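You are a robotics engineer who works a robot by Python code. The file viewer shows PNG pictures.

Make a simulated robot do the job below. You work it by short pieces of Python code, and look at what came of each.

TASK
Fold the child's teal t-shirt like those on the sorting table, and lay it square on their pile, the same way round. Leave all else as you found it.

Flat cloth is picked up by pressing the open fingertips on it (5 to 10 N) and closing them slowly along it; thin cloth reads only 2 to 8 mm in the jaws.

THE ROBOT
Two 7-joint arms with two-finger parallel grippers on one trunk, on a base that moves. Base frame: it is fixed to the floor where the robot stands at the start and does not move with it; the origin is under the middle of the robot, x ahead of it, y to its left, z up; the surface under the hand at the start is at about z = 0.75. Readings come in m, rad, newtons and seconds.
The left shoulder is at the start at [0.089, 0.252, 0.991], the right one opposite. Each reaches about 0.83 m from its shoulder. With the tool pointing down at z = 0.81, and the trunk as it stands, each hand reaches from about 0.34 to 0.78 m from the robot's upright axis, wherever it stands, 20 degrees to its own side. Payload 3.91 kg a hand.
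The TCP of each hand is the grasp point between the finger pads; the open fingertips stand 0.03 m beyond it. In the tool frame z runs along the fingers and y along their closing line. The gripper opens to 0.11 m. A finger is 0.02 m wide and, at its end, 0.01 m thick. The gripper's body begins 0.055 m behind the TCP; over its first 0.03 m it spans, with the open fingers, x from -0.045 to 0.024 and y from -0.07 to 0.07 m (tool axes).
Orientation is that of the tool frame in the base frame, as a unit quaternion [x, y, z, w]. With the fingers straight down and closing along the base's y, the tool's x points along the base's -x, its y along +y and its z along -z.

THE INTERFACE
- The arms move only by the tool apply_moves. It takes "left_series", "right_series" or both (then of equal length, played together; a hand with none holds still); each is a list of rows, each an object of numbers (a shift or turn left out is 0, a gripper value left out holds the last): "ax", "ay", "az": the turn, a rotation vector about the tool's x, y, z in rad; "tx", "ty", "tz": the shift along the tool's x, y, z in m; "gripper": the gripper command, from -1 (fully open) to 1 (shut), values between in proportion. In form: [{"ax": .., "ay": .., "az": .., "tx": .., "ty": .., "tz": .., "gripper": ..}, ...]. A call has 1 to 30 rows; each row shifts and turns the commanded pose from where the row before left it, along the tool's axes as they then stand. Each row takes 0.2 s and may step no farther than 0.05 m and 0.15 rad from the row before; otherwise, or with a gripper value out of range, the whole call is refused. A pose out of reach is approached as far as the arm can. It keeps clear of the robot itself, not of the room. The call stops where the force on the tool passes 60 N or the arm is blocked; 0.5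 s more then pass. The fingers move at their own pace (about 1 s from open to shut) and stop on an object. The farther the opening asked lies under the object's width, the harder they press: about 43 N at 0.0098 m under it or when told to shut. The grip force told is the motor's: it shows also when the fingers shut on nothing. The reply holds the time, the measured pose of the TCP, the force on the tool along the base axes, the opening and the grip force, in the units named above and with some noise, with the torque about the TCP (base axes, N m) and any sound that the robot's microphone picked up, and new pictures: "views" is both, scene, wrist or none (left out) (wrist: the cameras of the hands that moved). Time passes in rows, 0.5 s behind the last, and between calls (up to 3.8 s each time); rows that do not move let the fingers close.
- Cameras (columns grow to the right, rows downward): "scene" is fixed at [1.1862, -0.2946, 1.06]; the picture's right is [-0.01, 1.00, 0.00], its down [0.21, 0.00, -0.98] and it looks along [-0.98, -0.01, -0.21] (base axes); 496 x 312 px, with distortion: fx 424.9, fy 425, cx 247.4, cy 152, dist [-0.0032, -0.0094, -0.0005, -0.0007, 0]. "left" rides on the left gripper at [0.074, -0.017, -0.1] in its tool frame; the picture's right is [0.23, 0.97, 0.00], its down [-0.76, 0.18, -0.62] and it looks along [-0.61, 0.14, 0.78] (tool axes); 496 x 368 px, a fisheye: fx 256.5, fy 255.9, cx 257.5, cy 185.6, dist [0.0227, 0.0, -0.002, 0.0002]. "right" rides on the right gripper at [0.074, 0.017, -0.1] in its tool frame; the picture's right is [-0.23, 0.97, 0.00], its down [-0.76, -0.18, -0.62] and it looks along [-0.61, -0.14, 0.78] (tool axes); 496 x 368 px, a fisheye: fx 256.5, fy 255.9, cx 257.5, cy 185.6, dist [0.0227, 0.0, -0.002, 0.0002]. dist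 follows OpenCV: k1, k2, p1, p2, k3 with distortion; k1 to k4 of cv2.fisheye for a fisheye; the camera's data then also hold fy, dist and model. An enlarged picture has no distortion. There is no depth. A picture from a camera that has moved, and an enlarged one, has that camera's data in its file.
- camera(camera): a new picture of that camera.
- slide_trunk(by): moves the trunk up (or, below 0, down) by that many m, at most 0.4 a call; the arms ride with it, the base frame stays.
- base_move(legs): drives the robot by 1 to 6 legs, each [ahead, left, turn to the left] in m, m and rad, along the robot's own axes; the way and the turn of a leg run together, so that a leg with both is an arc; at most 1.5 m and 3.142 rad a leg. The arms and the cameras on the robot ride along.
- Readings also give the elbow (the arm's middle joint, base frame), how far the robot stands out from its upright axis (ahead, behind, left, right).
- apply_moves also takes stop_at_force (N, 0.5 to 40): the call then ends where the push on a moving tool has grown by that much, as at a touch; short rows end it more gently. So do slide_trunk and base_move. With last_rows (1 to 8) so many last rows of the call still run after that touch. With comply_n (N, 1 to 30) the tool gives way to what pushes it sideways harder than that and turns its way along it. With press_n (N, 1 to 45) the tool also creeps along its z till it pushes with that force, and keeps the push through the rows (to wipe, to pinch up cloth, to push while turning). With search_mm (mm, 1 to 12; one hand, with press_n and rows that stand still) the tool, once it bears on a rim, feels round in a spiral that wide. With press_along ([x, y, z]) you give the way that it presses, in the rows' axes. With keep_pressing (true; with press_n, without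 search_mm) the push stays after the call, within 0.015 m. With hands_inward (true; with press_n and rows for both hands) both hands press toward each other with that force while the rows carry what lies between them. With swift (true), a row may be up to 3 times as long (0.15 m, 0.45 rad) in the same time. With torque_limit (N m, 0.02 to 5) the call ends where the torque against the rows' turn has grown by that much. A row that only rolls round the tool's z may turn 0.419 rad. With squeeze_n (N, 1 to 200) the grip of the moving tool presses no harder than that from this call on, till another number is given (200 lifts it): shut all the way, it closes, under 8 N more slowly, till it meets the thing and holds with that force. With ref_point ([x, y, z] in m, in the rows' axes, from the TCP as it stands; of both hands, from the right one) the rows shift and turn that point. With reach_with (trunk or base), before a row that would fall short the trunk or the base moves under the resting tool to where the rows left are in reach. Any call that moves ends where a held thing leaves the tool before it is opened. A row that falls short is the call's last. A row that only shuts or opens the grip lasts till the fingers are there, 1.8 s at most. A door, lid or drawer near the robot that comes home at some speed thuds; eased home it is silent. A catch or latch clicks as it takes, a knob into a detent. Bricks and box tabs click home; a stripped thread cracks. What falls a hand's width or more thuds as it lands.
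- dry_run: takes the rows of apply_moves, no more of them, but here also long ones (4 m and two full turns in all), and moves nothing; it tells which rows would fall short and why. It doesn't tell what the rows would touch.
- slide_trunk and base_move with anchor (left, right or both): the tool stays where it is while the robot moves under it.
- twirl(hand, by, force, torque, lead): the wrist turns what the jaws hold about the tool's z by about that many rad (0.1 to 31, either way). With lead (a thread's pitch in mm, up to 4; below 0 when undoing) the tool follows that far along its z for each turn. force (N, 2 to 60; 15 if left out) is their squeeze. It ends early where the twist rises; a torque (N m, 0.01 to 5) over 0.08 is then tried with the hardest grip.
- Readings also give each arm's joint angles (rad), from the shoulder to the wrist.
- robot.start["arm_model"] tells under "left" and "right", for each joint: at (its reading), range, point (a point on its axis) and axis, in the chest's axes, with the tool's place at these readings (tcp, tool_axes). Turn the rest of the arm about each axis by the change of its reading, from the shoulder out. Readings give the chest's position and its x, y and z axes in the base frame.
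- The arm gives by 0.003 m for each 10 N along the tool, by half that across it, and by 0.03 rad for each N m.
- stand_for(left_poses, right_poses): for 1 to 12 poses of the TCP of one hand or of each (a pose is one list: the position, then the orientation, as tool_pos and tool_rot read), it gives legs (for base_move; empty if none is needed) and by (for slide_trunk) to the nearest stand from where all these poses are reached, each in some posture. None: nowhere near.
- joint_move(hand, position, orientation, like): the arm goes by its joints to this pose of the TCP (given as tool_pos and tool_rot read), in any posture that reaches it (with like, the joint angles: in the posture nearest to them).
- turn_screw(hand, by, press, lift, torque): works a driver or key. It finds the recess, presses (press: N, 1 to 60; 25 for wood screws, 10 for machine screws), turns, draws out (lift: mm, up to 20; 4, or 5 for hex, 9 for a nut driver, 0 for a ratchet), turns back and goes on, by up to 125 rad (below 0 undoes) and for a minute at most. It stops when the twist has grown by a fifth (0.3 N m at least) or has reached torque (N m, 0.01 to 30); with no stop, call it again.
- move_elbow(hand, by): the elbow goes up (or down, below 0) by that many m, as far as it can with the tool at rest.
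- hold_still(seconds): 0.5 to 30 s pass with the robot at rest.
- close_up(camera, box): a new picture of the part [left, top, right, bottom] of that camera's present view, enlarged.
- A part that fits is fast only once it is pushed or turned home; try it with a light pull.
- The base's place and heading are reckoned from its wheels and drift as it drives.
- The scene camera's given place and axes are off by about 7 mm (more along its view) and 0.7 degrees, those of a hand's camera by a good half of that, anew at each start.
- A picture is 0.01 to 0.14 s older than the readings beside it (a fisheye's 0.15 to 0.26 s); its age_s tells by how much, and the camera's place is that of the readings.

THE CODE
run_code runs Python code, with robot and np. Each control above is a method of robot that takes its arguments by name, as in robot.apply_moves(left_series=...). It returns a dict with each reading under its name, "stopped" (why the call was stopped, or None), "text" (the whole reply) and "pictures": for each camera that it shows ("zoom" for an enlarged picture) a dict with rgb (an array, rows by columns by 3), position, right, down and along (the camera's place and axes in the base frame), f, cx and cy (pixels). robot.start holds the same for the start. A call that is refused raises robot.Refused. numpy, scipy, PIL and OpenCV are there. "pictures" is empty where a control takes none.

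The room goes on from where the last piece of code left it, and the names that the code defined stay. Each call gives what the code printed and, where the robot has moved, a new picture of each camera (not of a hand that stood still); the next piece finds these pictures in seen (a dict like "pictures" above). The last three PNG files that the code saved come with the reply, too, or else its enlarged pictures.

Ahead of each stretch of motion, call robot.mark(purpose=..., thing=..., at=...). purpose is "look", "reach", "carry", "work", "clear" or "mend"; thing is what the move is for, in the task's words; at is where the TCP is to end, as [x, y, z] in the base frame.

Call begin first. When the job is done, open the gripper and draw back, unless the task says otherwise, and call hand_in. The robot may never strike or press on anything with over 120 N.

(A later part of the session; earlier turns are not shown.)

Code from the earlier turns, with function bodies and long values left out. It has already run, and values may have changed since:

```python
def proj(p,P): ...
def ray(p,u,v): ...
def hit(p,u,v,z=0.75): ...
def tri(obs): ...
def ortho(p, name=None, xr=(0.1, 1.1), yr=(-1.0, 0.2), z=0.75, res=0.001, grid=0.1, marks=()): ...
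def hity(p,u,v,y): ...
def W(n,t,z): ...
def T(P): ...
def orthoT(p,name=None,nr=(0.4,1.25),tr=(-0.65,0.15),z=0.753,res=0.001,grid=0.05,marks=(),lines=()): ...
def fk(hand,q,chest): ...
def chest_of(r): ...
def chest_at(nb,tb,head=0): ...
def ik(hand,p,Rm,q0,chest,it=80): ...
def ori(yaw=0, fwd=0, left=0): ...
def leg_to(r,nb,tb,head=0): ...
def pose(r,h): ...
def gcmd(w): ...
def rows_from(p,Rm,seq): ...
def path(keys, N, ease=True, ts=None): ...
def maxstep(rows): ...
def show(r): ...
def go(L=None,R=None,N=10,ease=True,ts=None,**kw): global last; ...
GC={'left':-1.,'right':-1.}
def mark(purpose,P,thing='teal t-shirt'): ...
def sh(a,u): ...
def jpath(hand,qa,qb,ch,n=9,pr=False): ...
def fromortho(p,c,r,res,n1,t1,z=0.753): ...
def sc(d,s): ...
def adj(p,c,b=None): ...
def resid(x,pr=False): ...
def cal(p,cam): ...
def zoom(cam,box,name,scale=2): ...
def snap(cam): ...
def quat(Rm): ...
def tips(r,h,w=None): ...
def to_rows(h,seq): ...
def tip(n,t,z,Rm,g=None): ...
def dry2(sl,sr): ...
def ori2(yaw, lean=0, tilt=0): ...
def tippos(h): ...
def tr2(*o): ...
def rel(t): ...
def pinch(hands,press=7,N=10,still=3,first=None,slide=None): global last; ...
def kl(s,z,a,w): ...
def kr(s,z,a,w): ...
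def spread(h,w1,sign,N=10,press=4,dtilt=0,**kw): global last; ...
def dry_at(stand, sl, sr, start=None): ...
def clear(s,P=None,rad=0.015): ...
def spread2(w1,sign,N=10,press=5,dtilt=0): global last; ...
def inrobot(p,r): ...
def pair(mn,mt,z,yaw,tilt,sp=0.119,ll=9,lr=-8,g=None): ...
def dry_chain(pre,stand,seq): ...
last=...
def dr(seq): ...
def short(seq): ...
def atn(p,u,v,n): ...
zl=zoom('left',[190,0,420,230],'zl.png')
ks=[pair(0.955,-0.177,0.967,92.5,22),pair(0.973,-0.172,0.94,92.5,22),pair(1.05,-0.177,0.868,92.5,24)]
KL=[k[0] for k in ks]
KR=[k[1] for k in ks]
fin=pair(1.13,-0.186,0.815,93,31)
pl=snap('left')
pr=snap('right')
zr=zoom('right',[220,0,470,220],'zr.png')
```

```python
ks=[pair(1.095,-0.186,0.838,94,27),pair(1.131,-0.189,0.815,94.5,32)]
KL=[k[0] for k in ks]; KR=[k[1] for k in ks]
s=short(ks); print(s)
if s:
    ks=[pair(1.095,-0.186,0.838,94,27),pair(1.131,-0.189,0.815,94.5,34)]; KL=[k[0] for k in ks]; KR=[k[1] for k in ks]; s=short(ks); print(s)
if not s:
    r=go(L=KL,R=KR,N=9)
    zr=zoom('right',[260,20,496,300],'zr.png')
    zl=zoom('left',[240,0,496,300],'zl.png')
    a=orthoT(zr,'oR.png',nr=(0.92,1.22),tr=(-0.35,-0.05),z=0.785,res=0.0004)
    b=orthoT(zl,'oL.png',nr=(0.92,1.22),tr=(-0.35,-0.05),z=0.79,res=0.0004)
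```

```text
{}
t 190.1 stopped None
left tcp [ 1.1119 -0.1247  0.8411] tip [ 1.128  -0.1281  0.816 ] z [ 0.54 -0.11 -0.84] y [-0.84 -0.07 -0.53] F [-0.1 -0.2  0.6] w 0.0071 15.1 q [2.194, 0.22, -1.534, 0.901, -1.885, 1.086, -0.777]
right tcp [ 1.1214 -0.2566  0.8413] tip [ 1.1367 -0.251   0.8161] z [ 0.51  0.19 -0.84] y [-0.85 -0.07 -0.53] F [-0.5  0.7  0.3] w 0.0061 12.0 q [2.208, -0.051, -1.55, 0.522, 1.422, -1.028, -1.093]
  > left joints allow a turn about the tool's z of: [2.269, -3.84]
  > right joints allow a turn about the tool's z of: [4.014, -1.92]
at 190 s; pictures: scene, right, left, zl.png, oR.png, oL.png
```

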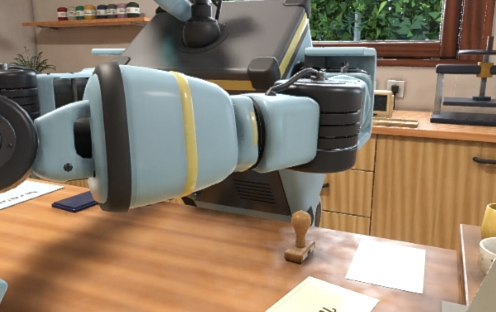

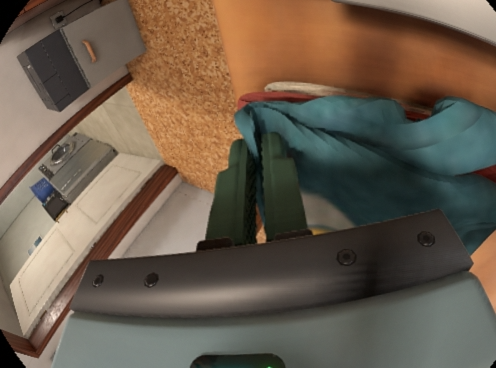

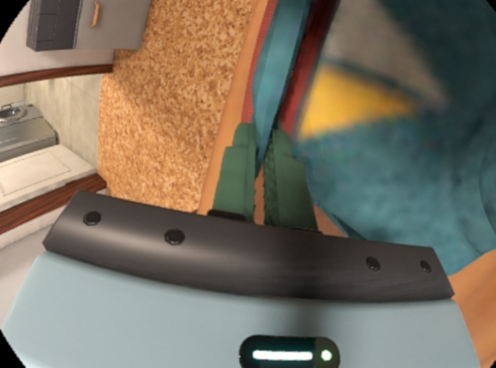

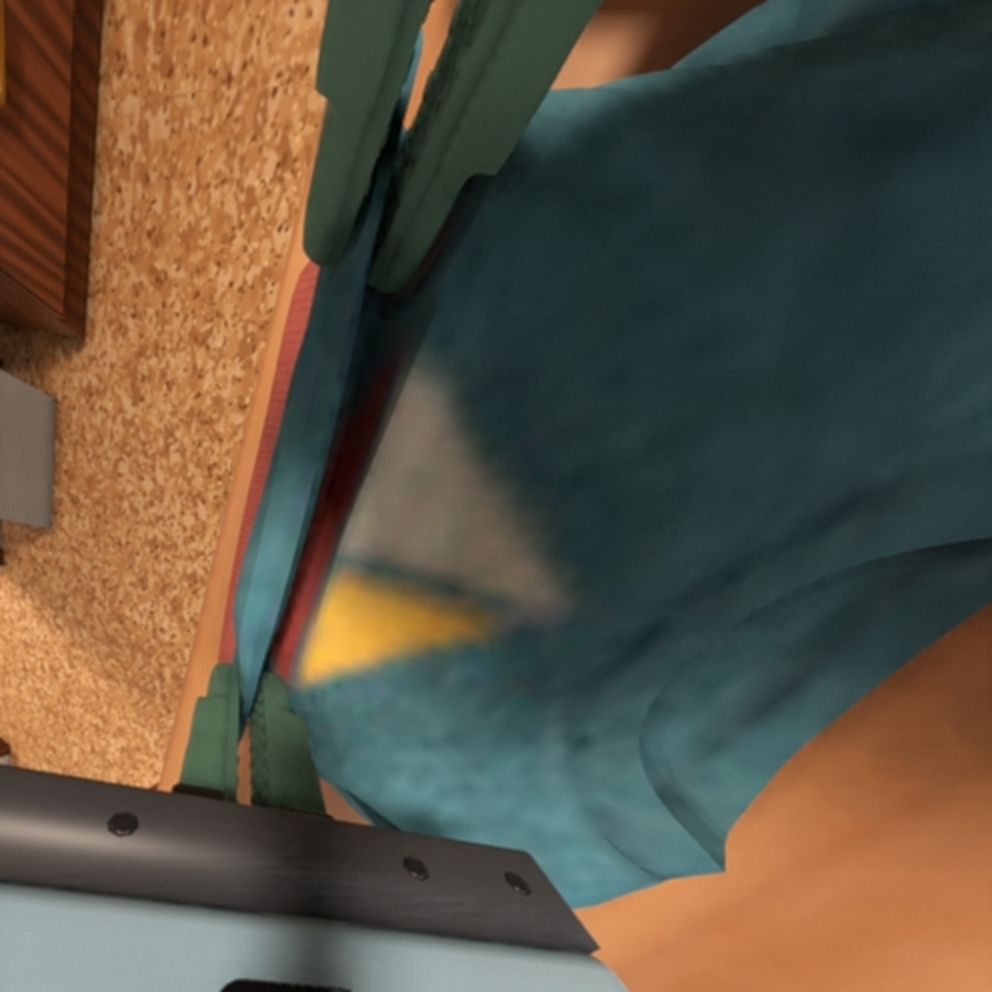

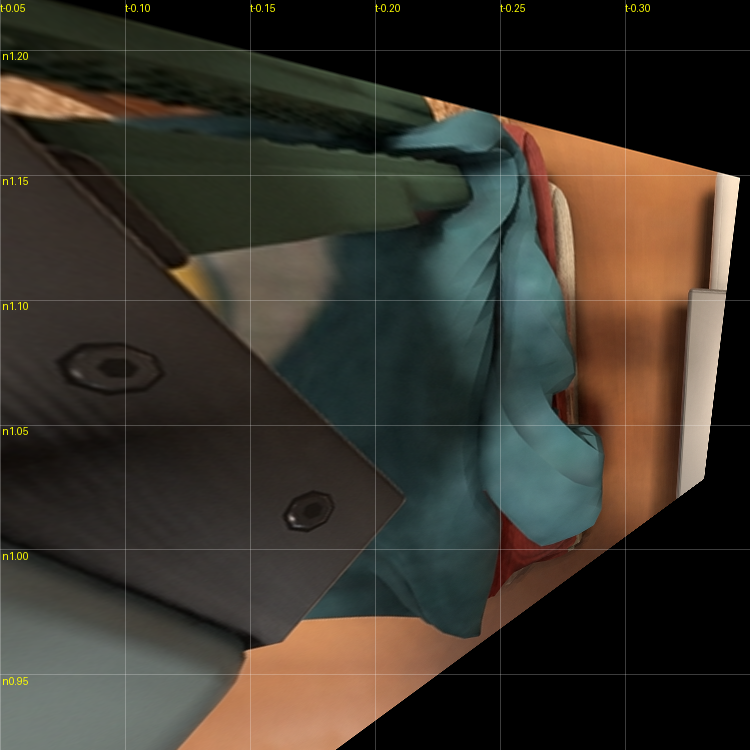

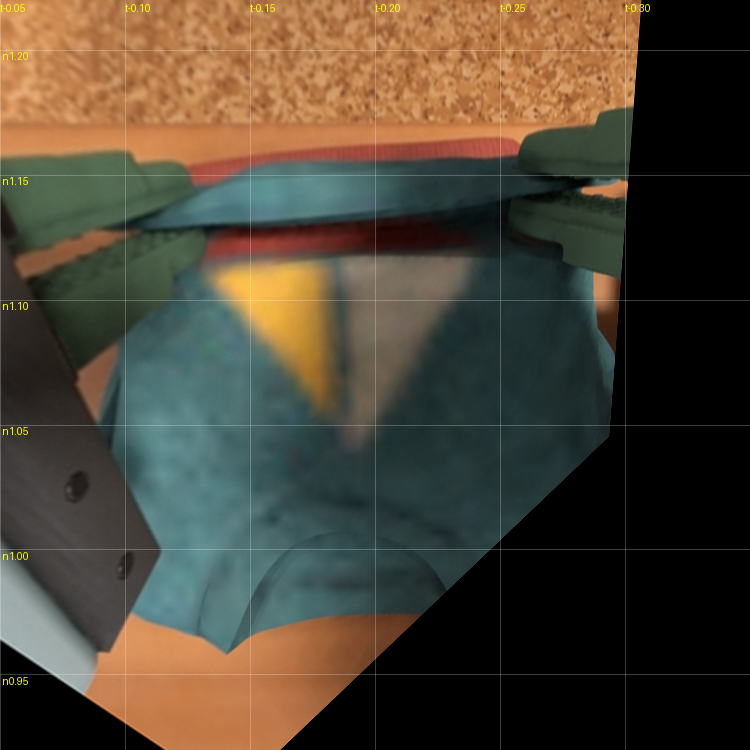

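```python
g=gcmd(0.021)
ks=[pair(1.1365,-0.1886,0.819,94.5,33,g=g),pair(1.150,-0.1875,0.825,94.5,38,g=g),pair(1.161,-0.1867,0.834,94.5,43,g=g),pair(1.158,-0.187,0.872,94.5,43,g=g)]
s=short(ks); print(s,g)
if not s:
    KL=[k[0] for k in ks]; KR=[k[1] for k in ks]
    mark('clear',(KL[-1][0]+KR[-1][0])/2)
    args={}
    for h,K in(('left',KL),('right',KR)):
        p,Rm=pose(last,h)
        a=path([(p,Rm,g),K[0]],2,ease=False)
        b=path([K[0]]+K[1:],9,ease=True,ts=[0,0.27,0.55,1])
        rows=rows_from(p,Rm,a+b); print(maxstep(rows)); args[h+'_series']=rows
    last=robot.apply_moves(**args); GC['left']=GC['right']=g; show(last)
    zr=zoom('right',[240,20,496,300],'zr.png')
    zl=zoom('left',[220,0,496,300],'zl.png')
```

```text
{} 0.6181818181818182
(np.float64(0.010593161887581038), np.float64(0.04189747861440446))
(np.float64(0.010593868355574592), np.float64(0.04189747861440416))
t 192.9 stopped None
left tcp [ 1.1286 -0.1244  0.893 ] tip [ 1.1492 -0.1276  0.8714] z [ 0.69 -0.11 -0.72] y [-0.73 -0.06 -0.68] F [-0.3 -0.1  0. ] w 0.021 0.0 q [2.253, 0.25, -1.55, 0.976, -2.014, 1.002, -0.696]
right tcp [ 1.1418 -0.2513  0.8928] tip [ 1.1618 -0.2458  0.8711] z [ 0.66  0.18 -0.72] y [-0.73 -0.06 -0.68] F [0.8 1.  0.7] w 0.0212 0.0 q [2.281, -0.014, -1.63, 0.625, 1.353, -0.899, -0.967]
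  > left joints allow a turn about the tool's z of: [2.269, -4.014]
  > right joints allow a turn about the tool's z of: [4.014, -1.92]
at 193 s; pictures: scene, right, left, zr.png, zl.png
```

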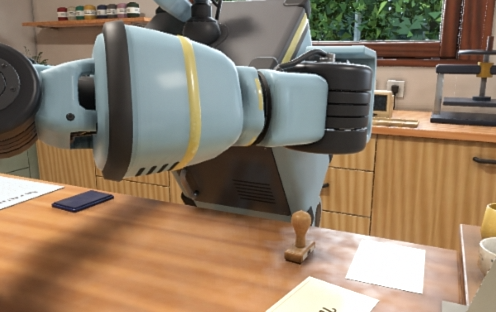

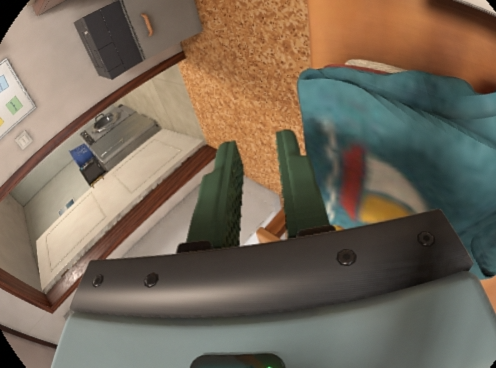

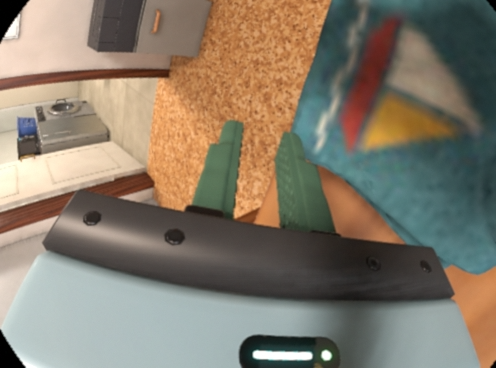

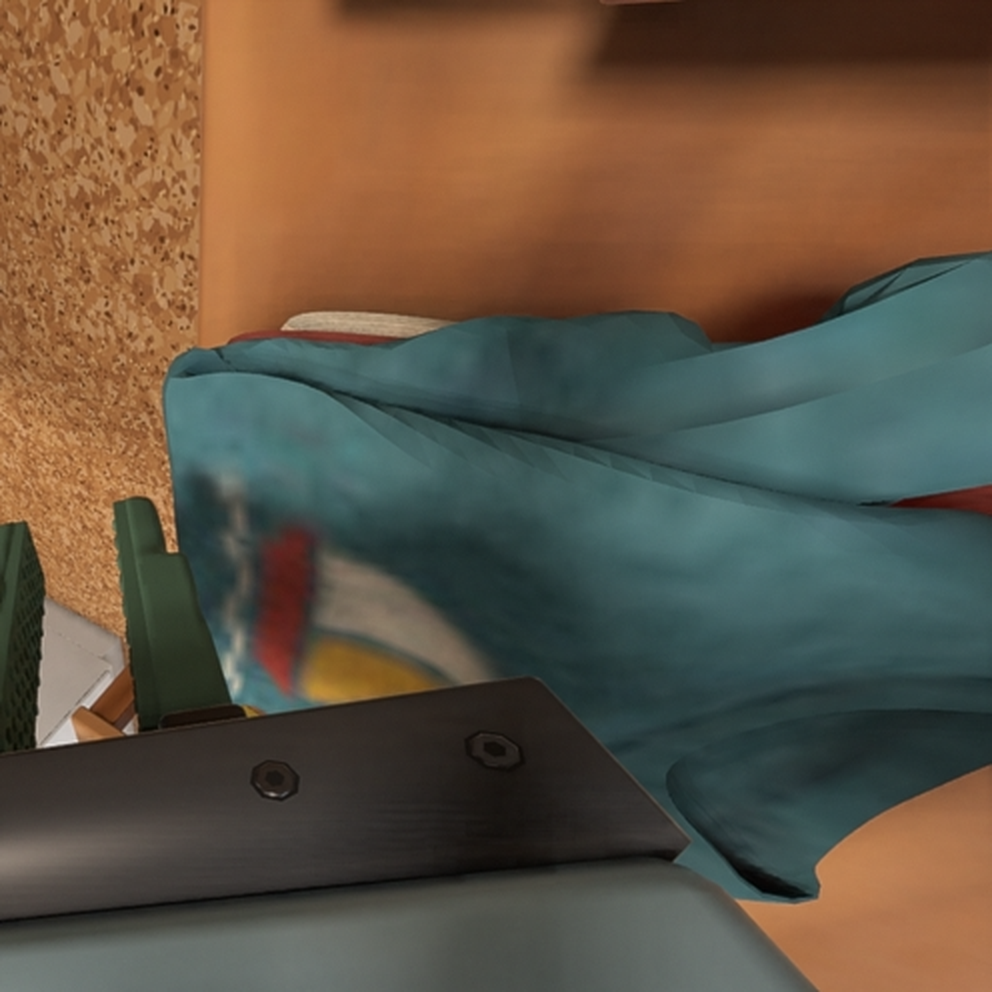

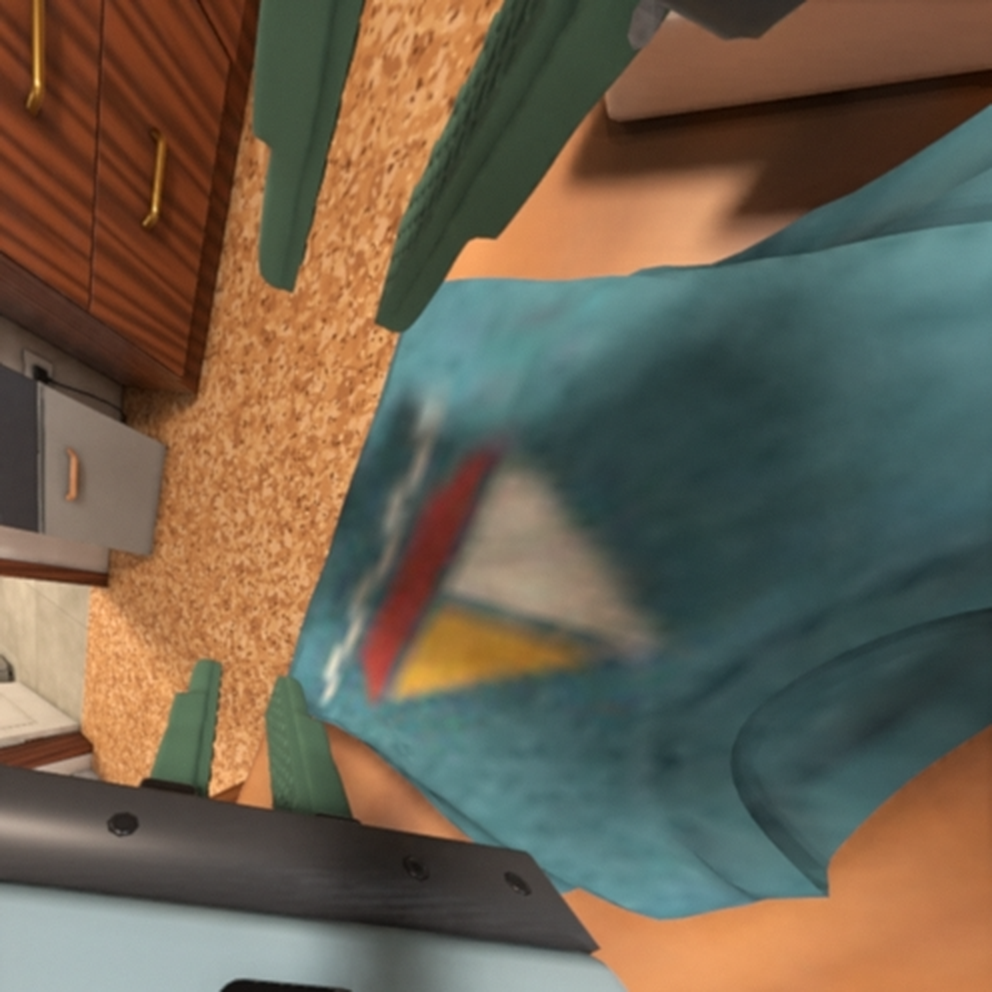

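```python
zr=zoom('right',[290,20,496,290],'zr.png')
zr2=zoom('right',[370,20,496,290],'zr2.png')
zl=zoom('left',[280,0,496,280],'zl.png')
pile=[(0.98,-0.103),(1.157,-0.103),(1.172,-0.26),(1.0,-0.277),(0.98,-0.275),(0.968,-0.241),(0.968,-0.151),(0.98,-0.103)]
a=orthoT(zr,'oR.png',nr=(0.92,1.22),tr=(-0.35,-0.05),z=0.797,res=0.0004,lines=[pile])
a=orthoT(zr2,'oR2.png',nr=(0.92,1.22),tr=(-0.35,-0.05),z=0.797,res=0.0004,lines=[pile])
b=orthoT(zl,'oL.png',nr=(0.92,1.22),tr=(-0.35,-0.05),z=0.797,res=0.0004,lines=[pile])
print(T(zr['position']),T(zl['position']))
```

```text
[ 1.07842048 -0.34236198  0.94634795] [ 1.06860979 -0.18120583  0.98488496]
at 193 s; pictures: oR.png, oR2.png, oL.png
```

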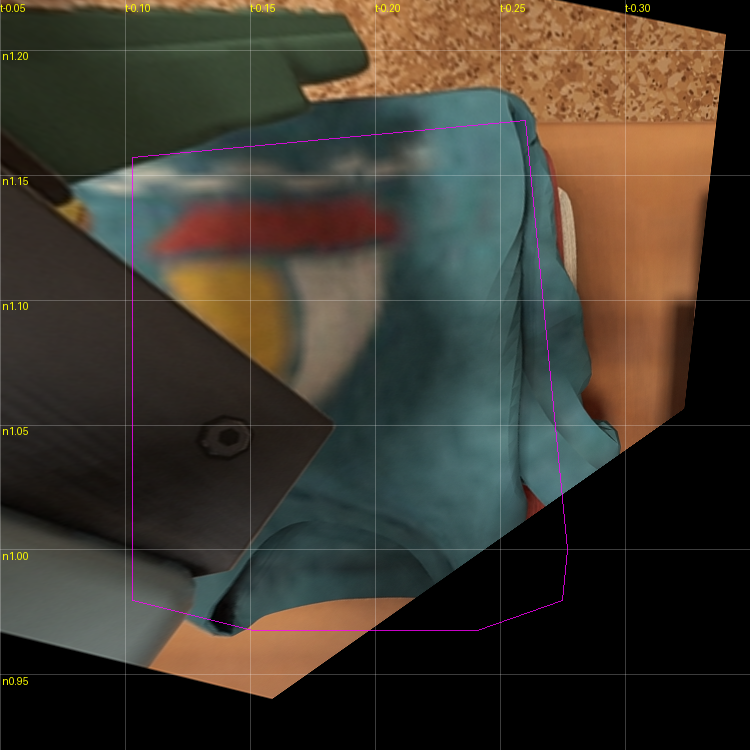

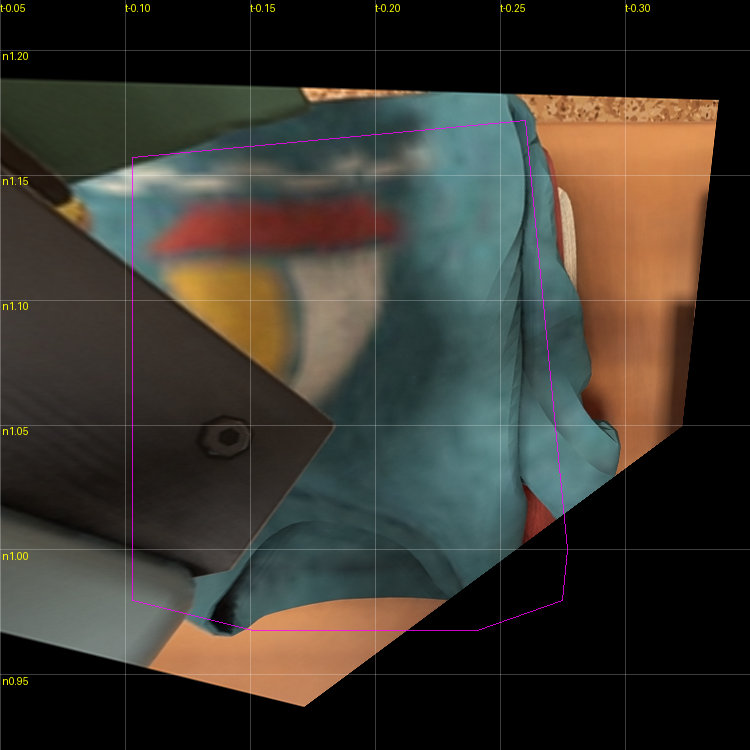

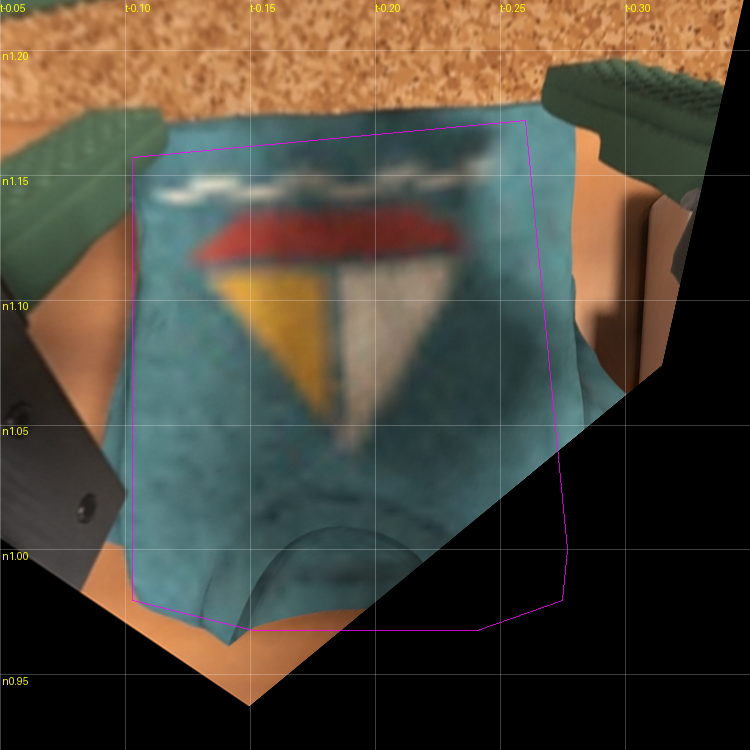

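```python
def px_of(p,n,t,z): return proj(p,W(n,t,z)[None])[0]
def tri_ortho(a,b,z=0.797):
    ul=px_of(zl,a[0],a[1],z); ur=px_of(zr,b[0],b[1],z)
    X,e=tri([(zl,ul[0],ul[1]),(zr,ur[0],ur[1])]); return T(X).round(4),np.round(np.abs(e).max(),1)
f=lambda c,r:(1.22-r*0.0004,-0.05-c*0.0004)
for nm,a,b in [('hull R tip',(466,243),(403,228)),('hull L tip',(192,257),(150,248)),('yellow top L',(205,278),(167,270)),('yellow top R',(330,268),(283,265)),('white top R',(457,258),(385,252)),('wave R',(495,168),(432,153)),('collar top',(340,527),(315,521)),('neck L',(230,645),(228,637)),('far R corner',(560,101),(495,89))]:
    print(nm,tri_ortho(f(*a),f(*b)))
```

```text
hull R tip (array([ 1.1191, -0.2304,  0.8183]), np.float64(4.5))
hull L tip (array([ 1.1155, -0.1305,  0.8098]), np.float64(2.0))
yellow top L (array([ 1.1078, -0.1351,  0.8088]), np.float64(1.9))
yellow top R (array([ 1.1097, -0.182 ,  0.8125]), np.float64(0.9))
white top R (array([ 1.1117, -0.2263,  0.8209]), np.float64(1.9))
wave R (array([ 1.145 , -0.2407,  0.8187]), np.float64(3.2))
collar top (array([ 1.0138, -0.1856,  0.8059]), np.float64(4.6))
neck L (array([ 0.9644, -0.1422,  0.7983]), np.float64(4.1))
far R corner (array([ 1.1669, -0.2629,  0.8202]), np.float64(1.6))
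at 193 s; pictures: none, as the robot has not moved
```

```python
KL=[tip(1.09,-0.135,0.925,ori2(92,9,32)),tip(0.985,-0.14,0.975,ori2(90,9,24))]
KR=[tip(1.10,-0.258,0.92,ori2(92,-8,32)),tip(0.985,-0.27,0.965,ori2(90,-8,24))]
mark('clear',(KL[-1][0]+KR[-1][0])/2)
r=go(L=KL,R=KR,N=8)
pl=snap('left'); pr=snap('right')
def box_for(p,m=12):
    P=np.array([W(n,t,z) for n in(0.94,1.2) for t in(-0.08,-0.32) for z in(0.76,0.82)]); uv=proj(p,P)
    return [int(max(0,uv[:,0].min())),int(max(0,uv[:,1].min())),int(min(496,uv[:,0].max())),int(min(368,uv[:,1].max()))]
print(box_for(pl),box_for(pr))
zl=zoom('left',box_for(pl),'zl.png'); zr=zoom('right',box_for(pr),'zr.png')
```

```text
t 195.0 stopped None
left tcp [ 0.9753 -0.1351  1.0006] tip [ 0.9872 -0.1397  0.9735] z [ 0.4  -0.15 -0.9 ] y [-0.91  0.   -0.4 ] F [ 0.5  0.2 -1. ] w 0.021 0.1 q [2.475, 0.415, -1.438, 1.405, -1.628, 1.496, -0.585]
right tcp [ 0.9754 -0.2754  0.992 ] tip [ 0.9875 -0.2712  0.9649] z [ 0.4   0.14 -0.9 ] y [-0.91  0.   -0.41] F [-0.1  0.4 -0.3] w 0.0212 0.1 q [2.519, 0.311, -1.532, 1.353, 1.548, -1.431, -0.545]
  > left joints allow a turn about the tool's z of: [2.269, -3.491]
  > right joints allow a turn about the tool's z of: [3.491, -2.443]
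[154, 0, 391, 170] [143, 0, 360, 190]
at 195 s; pictures: scene, right, left, zl.png, zr.png
```

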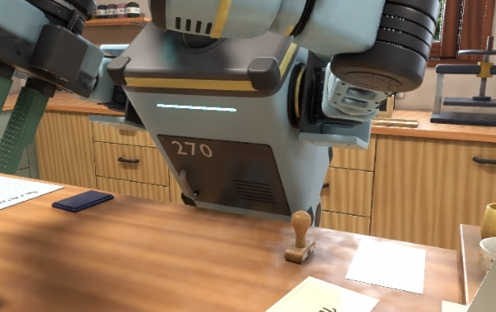

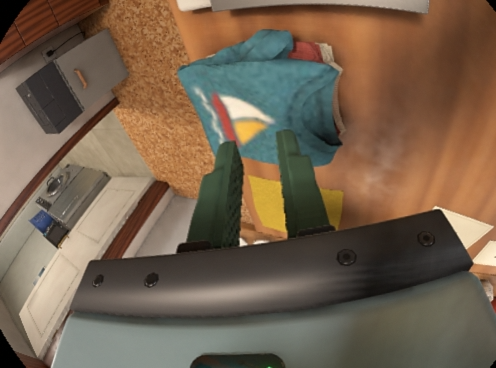

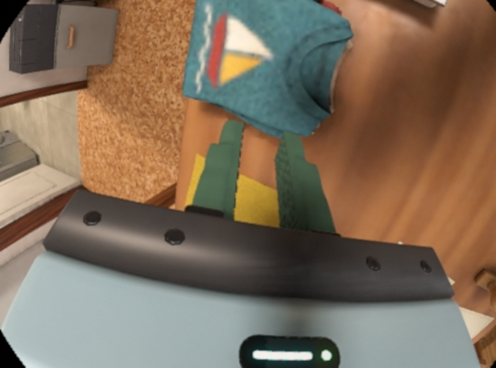

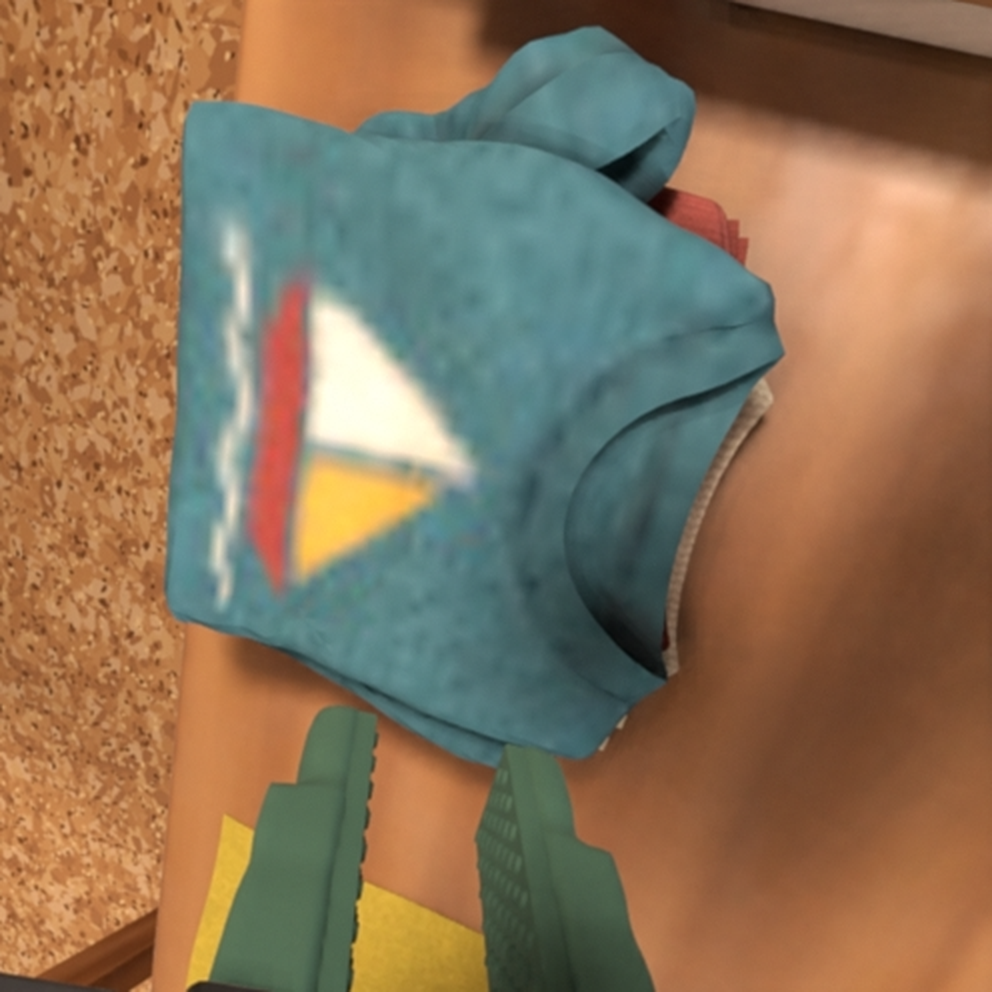

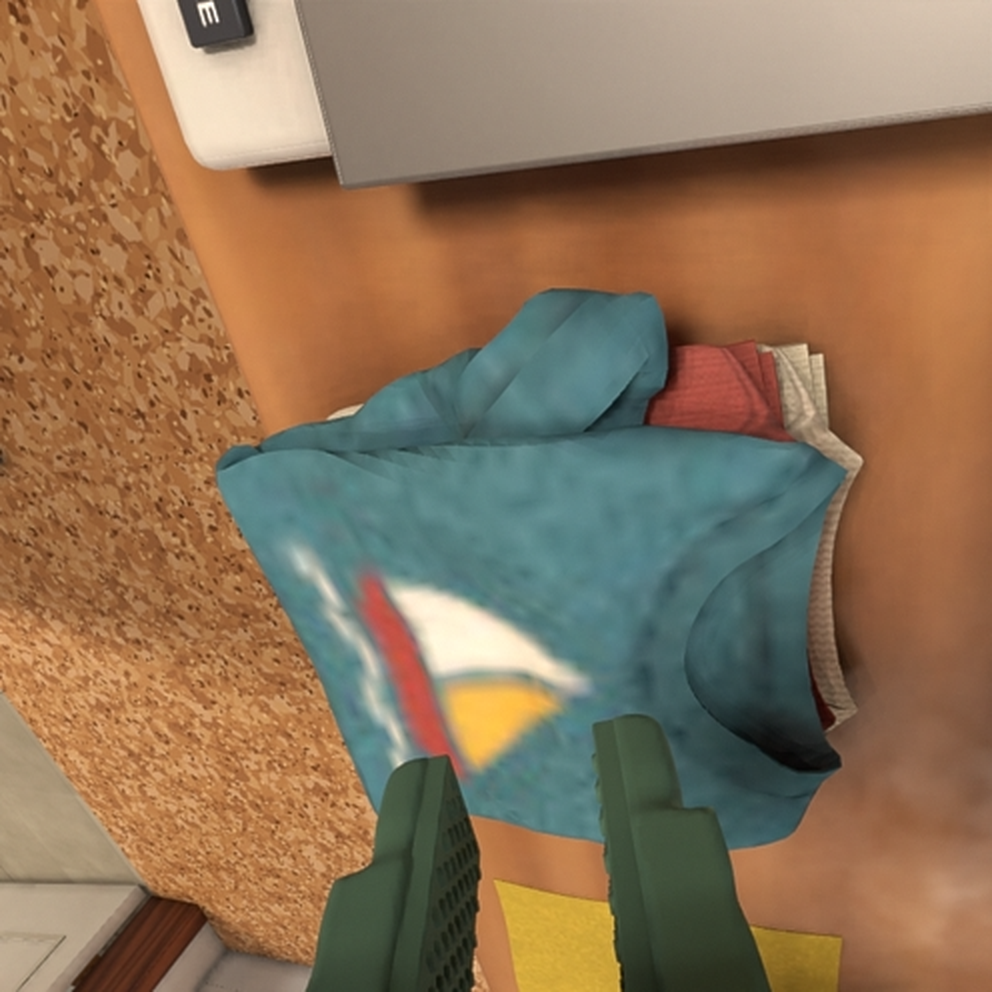

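```python
a=orthoT(zr,'oR.png',nr=(0.92,1.22),tr=(-0.35,-0.05),z=0.80,res=0.0004,lines=[pile])
b=orthoT(zl,'oL.png',nr=(0.92,1.22),tr=(-0.35,-0.05),z=0.80,res=0.0004,lines=[pile])
for nm,a,b in [('lobe outer far',(597,27),(553,290)),('lobe near corner',(693,88),(655,300)),('flap corner',(668,128),(645,362)),('flap edge in',(598,170),(585,430)),('crease start',(468,135),(465,435)),('far R',(192,103),(220,460)),('neckR',(785,355),(847,472)),('neckL',(667,682),(840,768)),('white top R',(315,290),(388,588)),('sail tip',(472,478),(592,688)),('red corner',(748,240),(775,352)),('collar top',(566,530),(686,660))]:
    print(nm,tr2((zl,*a),(zr,*b)))
z3=zoom('right',[215,15,325,85],'z3.png')
```

```text
lobe outer far (array([ 1.0401, -0.2997,  0.8031]), [array([1.1, 0.5]), array([-1.3,  0.3])])
lobe near corner (array([ 1.0121, -0.2928,  0.7984]), [array([-1.9, -1.4]), array([2.4, 0.3])])
flap corner (array([ 1.0138, -0.2812,  0.8068]), [array([-1.9, -1.3]), array([2.3, 0.3])])
flap edge in (array([ 1.0293, -0.2681,  0.8145]), [array([-3.7, -2.5]), array([4.3, 0.3])])
crease start (array([ 1.0682, -0.2698,  0.8153]), [array([-1.5, -1.1]), array([1.6, 0.1])])
far R (array([ 1.1663, -0.2667,  0.8111]), [array([-1.9, -1.5]), array([1.9, 0. ])])
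neckR (array([ 0.9632, -0.2408,  0.7873]), [array([-2.7, -1.4]), array([3.3, 0.4])])
neckL (array([ 0.9601, -0.1406,  0.798 ]), [array([-2.3, -1.2]), array([2.6, 0.6])])
white top R (array([ 1.1076, -0.225 ,  0.8216]), [array([-2.7, -1.8]), array([ 2.7, -0. ])])
sail tip (array([ 1.0413, -0.1857,  0.8189]), [array([-1.5, -0.8]), array([1.5, 0.1])])
red corner (array([ 0.9869, -0.2693,  0.7726]), [array([-1.8, -1.1]), array([2.3, 0.3])])
collar top (array([ 1.0144, -0.1781,  0.7896]), [array([-4. , -2.2]), array([4.5, 0.5])])
at 195 s; pictures: oR.png, oL.png, z3.png
```

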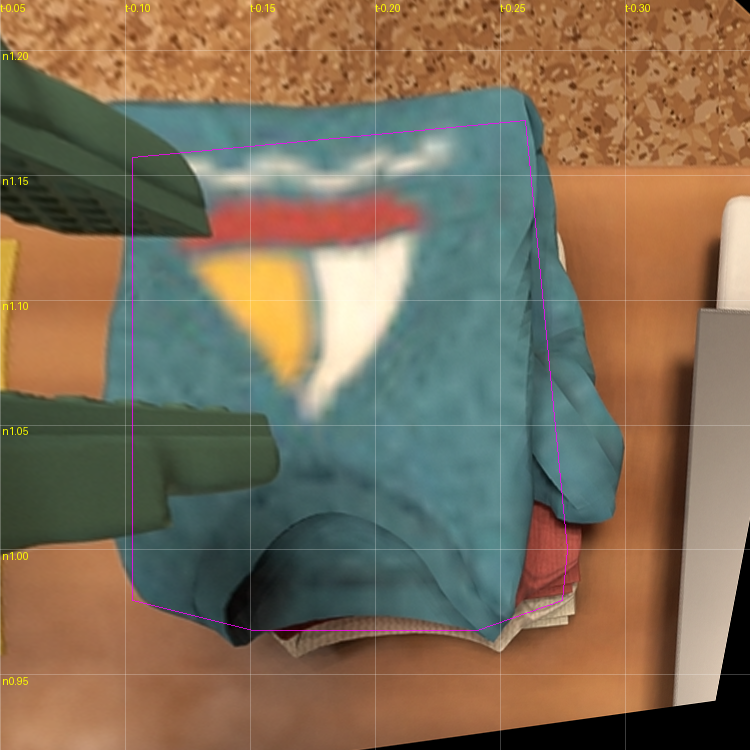

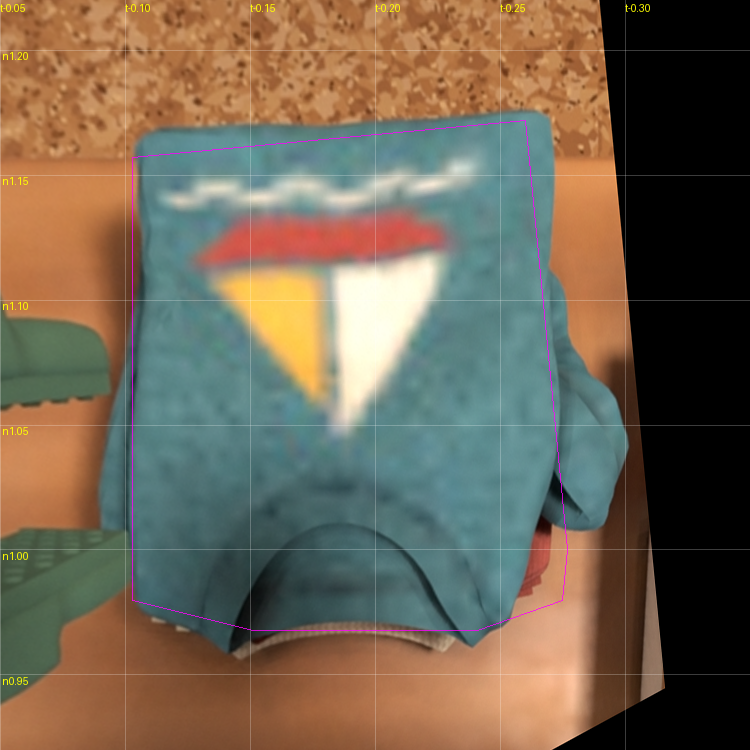

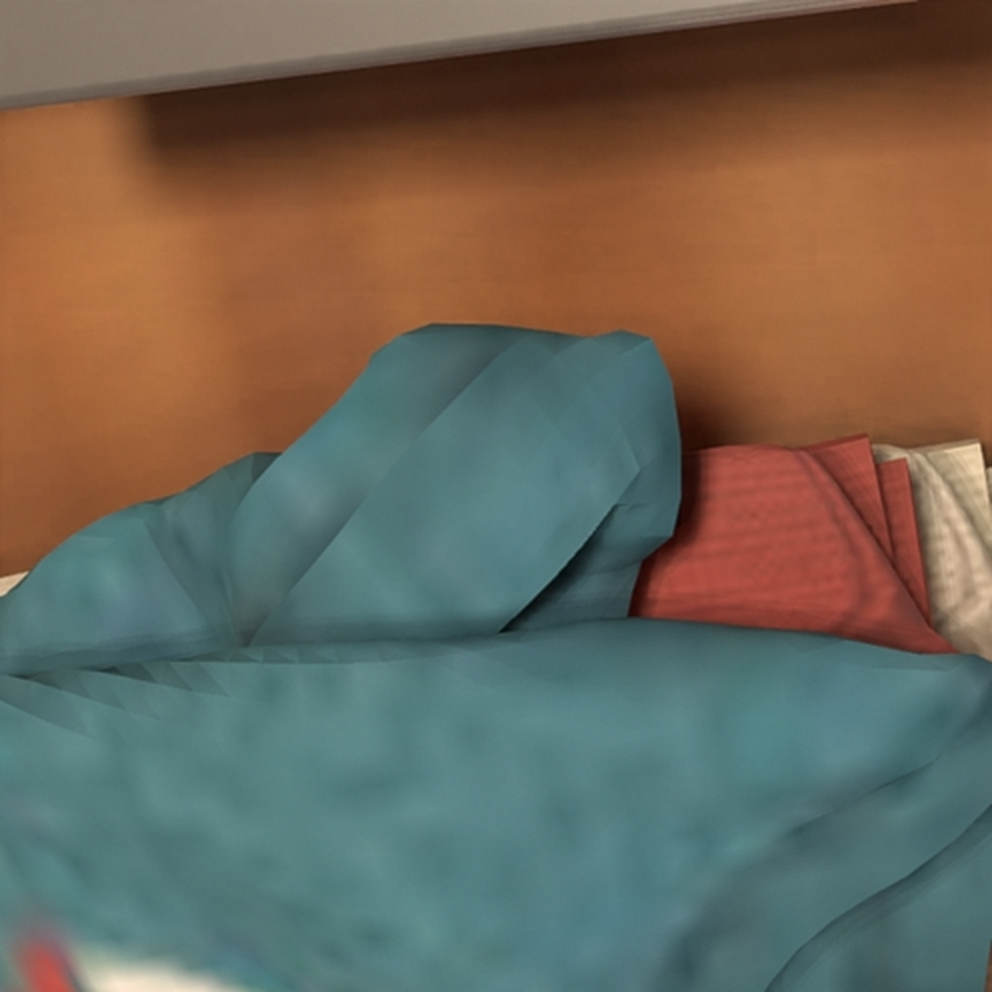

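```python
g=gcmd(0.014)
oL=ori2(90,9,10); oR=ori2(90,8,12)
AL=[tip(1.022,-0.078,0.875,ori2(90,9,14),g),tip(1.035,-0.066,0.797,oL,g)]
AR=[tip(1.025,-0.308,0.875,ori2(90,2,16),g),tip(1.038,-0.315,0.803,oR,g)]
BL=[tip(1.035,-0.071,0.783,oL,g),tip(1.035,-0.090,0.781,oL,g)]
BR=[tip(1.037,-0.305,0.792,oR,g),tip(1.033,-0.279,0.790,oR,g)]
print(robot.dry_run(left_series=to_rows('left',[k[:2] for k in AL+BL]),right_series=to_rows('right',[k[:2] for k in AR+BR]))['text'])
# the scale's platter edge
zl2=zoom('left',[330,0,460,60],'zl2.png'); zr2=zoom('right',[190,0,450,60],'zr2.png')
```

```text
every row is in reach
at 195 s; pictures: scene, zl2.png, zr2.png
```

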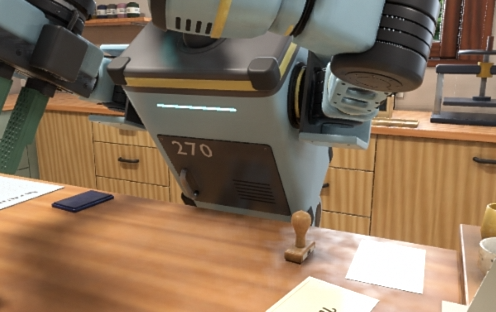

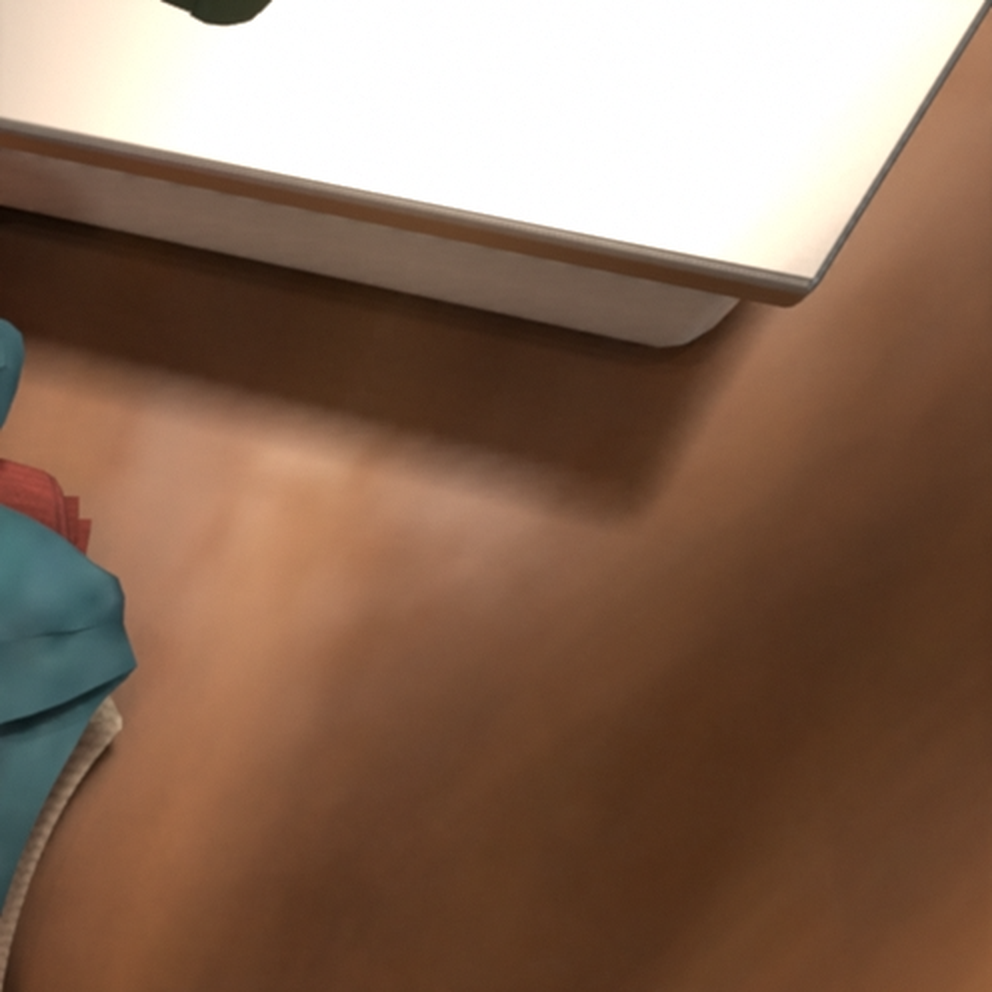

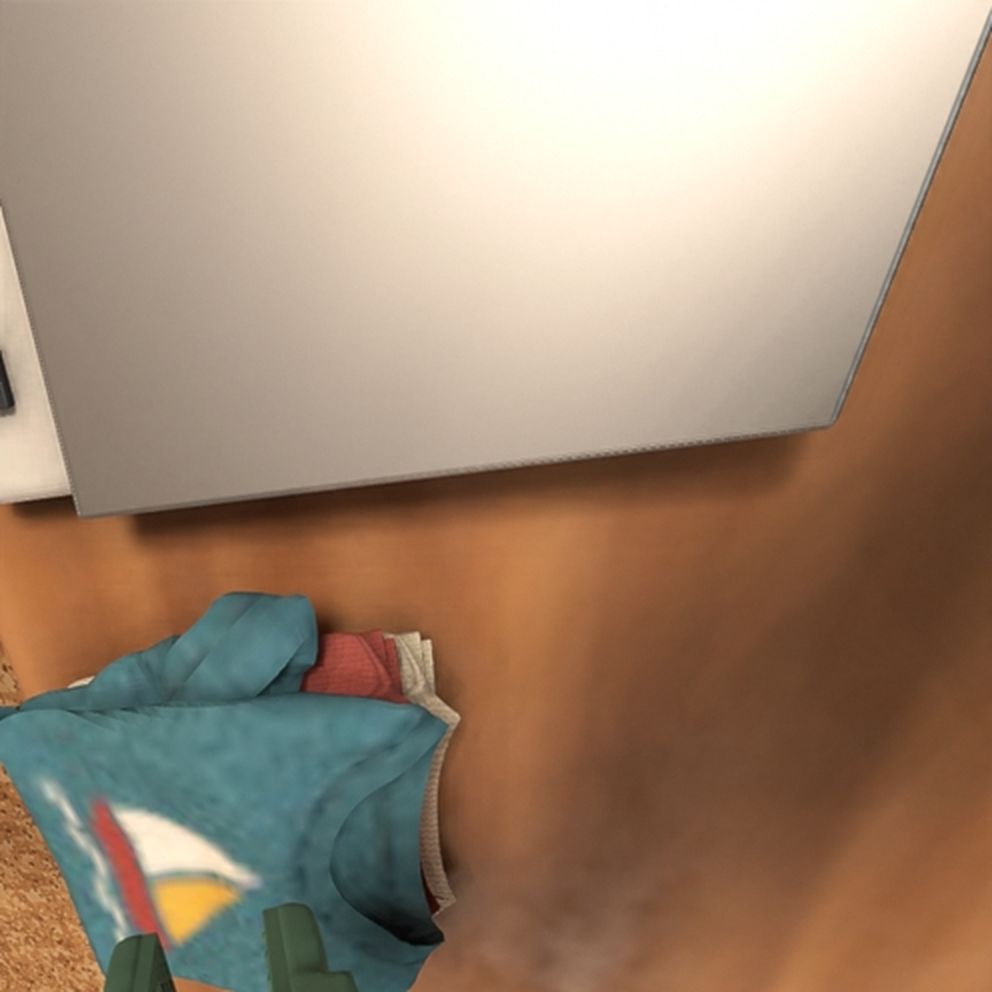

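```python
c,e=tr2((zl2,814,283),(zr2,835,422)); print(c,e)
print(T(hit(zr2,80/2,517/2,c[2])))
print(T(hit(zl2,0,126/2,c[2])))
```

```text
[ 0.873  -0.3153  0.7975] [array([-2.4, -0.8]), array([1.9, 0.3])]
[ 1.09754246 -0.32911342  0.7975    ]
[ 1.02781257 -0.3227461   0.7975    ]
at 195 s; pictures: none, as the robot has not moved
```

```python
AL=[tip(1.022,-0.078,0.88,ori2(90,9,14),g),tip(1.035,-0.066,0.80,oL,g)]
AR=[tip(1.025,-0.303,0.885,ori2(90,2,16),g),tip(1.038,-0.311,0.815,oR,g)]
mark('reach',AR[-1][0])
r=go(L=AL,R=AR,N=10)
zr=zoom('right',[160,20,420,260],'zr.png'); zl=zoom('left',[160,0,420,240],'zl.png')
```

```text
t 197.6 stopped None
left tcp [ 1.0312 -0.0616  0.8306] tip [ 1.0363 -0.0662  0.8014] z [ 0.17 -0.15 -0.97] y [-0.99 -0.   -0.17] F [-0.2  0.1  1.6] w 0.0141 0.2 q [2.199, 0.417, -1.491, 1.08, -1.593, 1.407, -0.916]
right tcp [ 1.0281 -0.306   0.8427] tip [ 1.0342 -0.3102  0.8136] z [ 0.2  -0.14 -0.97] y [-0.98  0.   -0.21] F [-0.8  0.4  0.4] w 0.0135 0.0 q [2.323, 0.079, -1.717, 0.874, 1.506, -1.496, -0.768]
  > left joints allow a turn about the tool's z of: [2.094, -3.84]
  > right joints allow a turn about the tool's z of: [3.665, -2.094]
at 198 s; pictures: scene, right, left, zr.png, zl.png
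```

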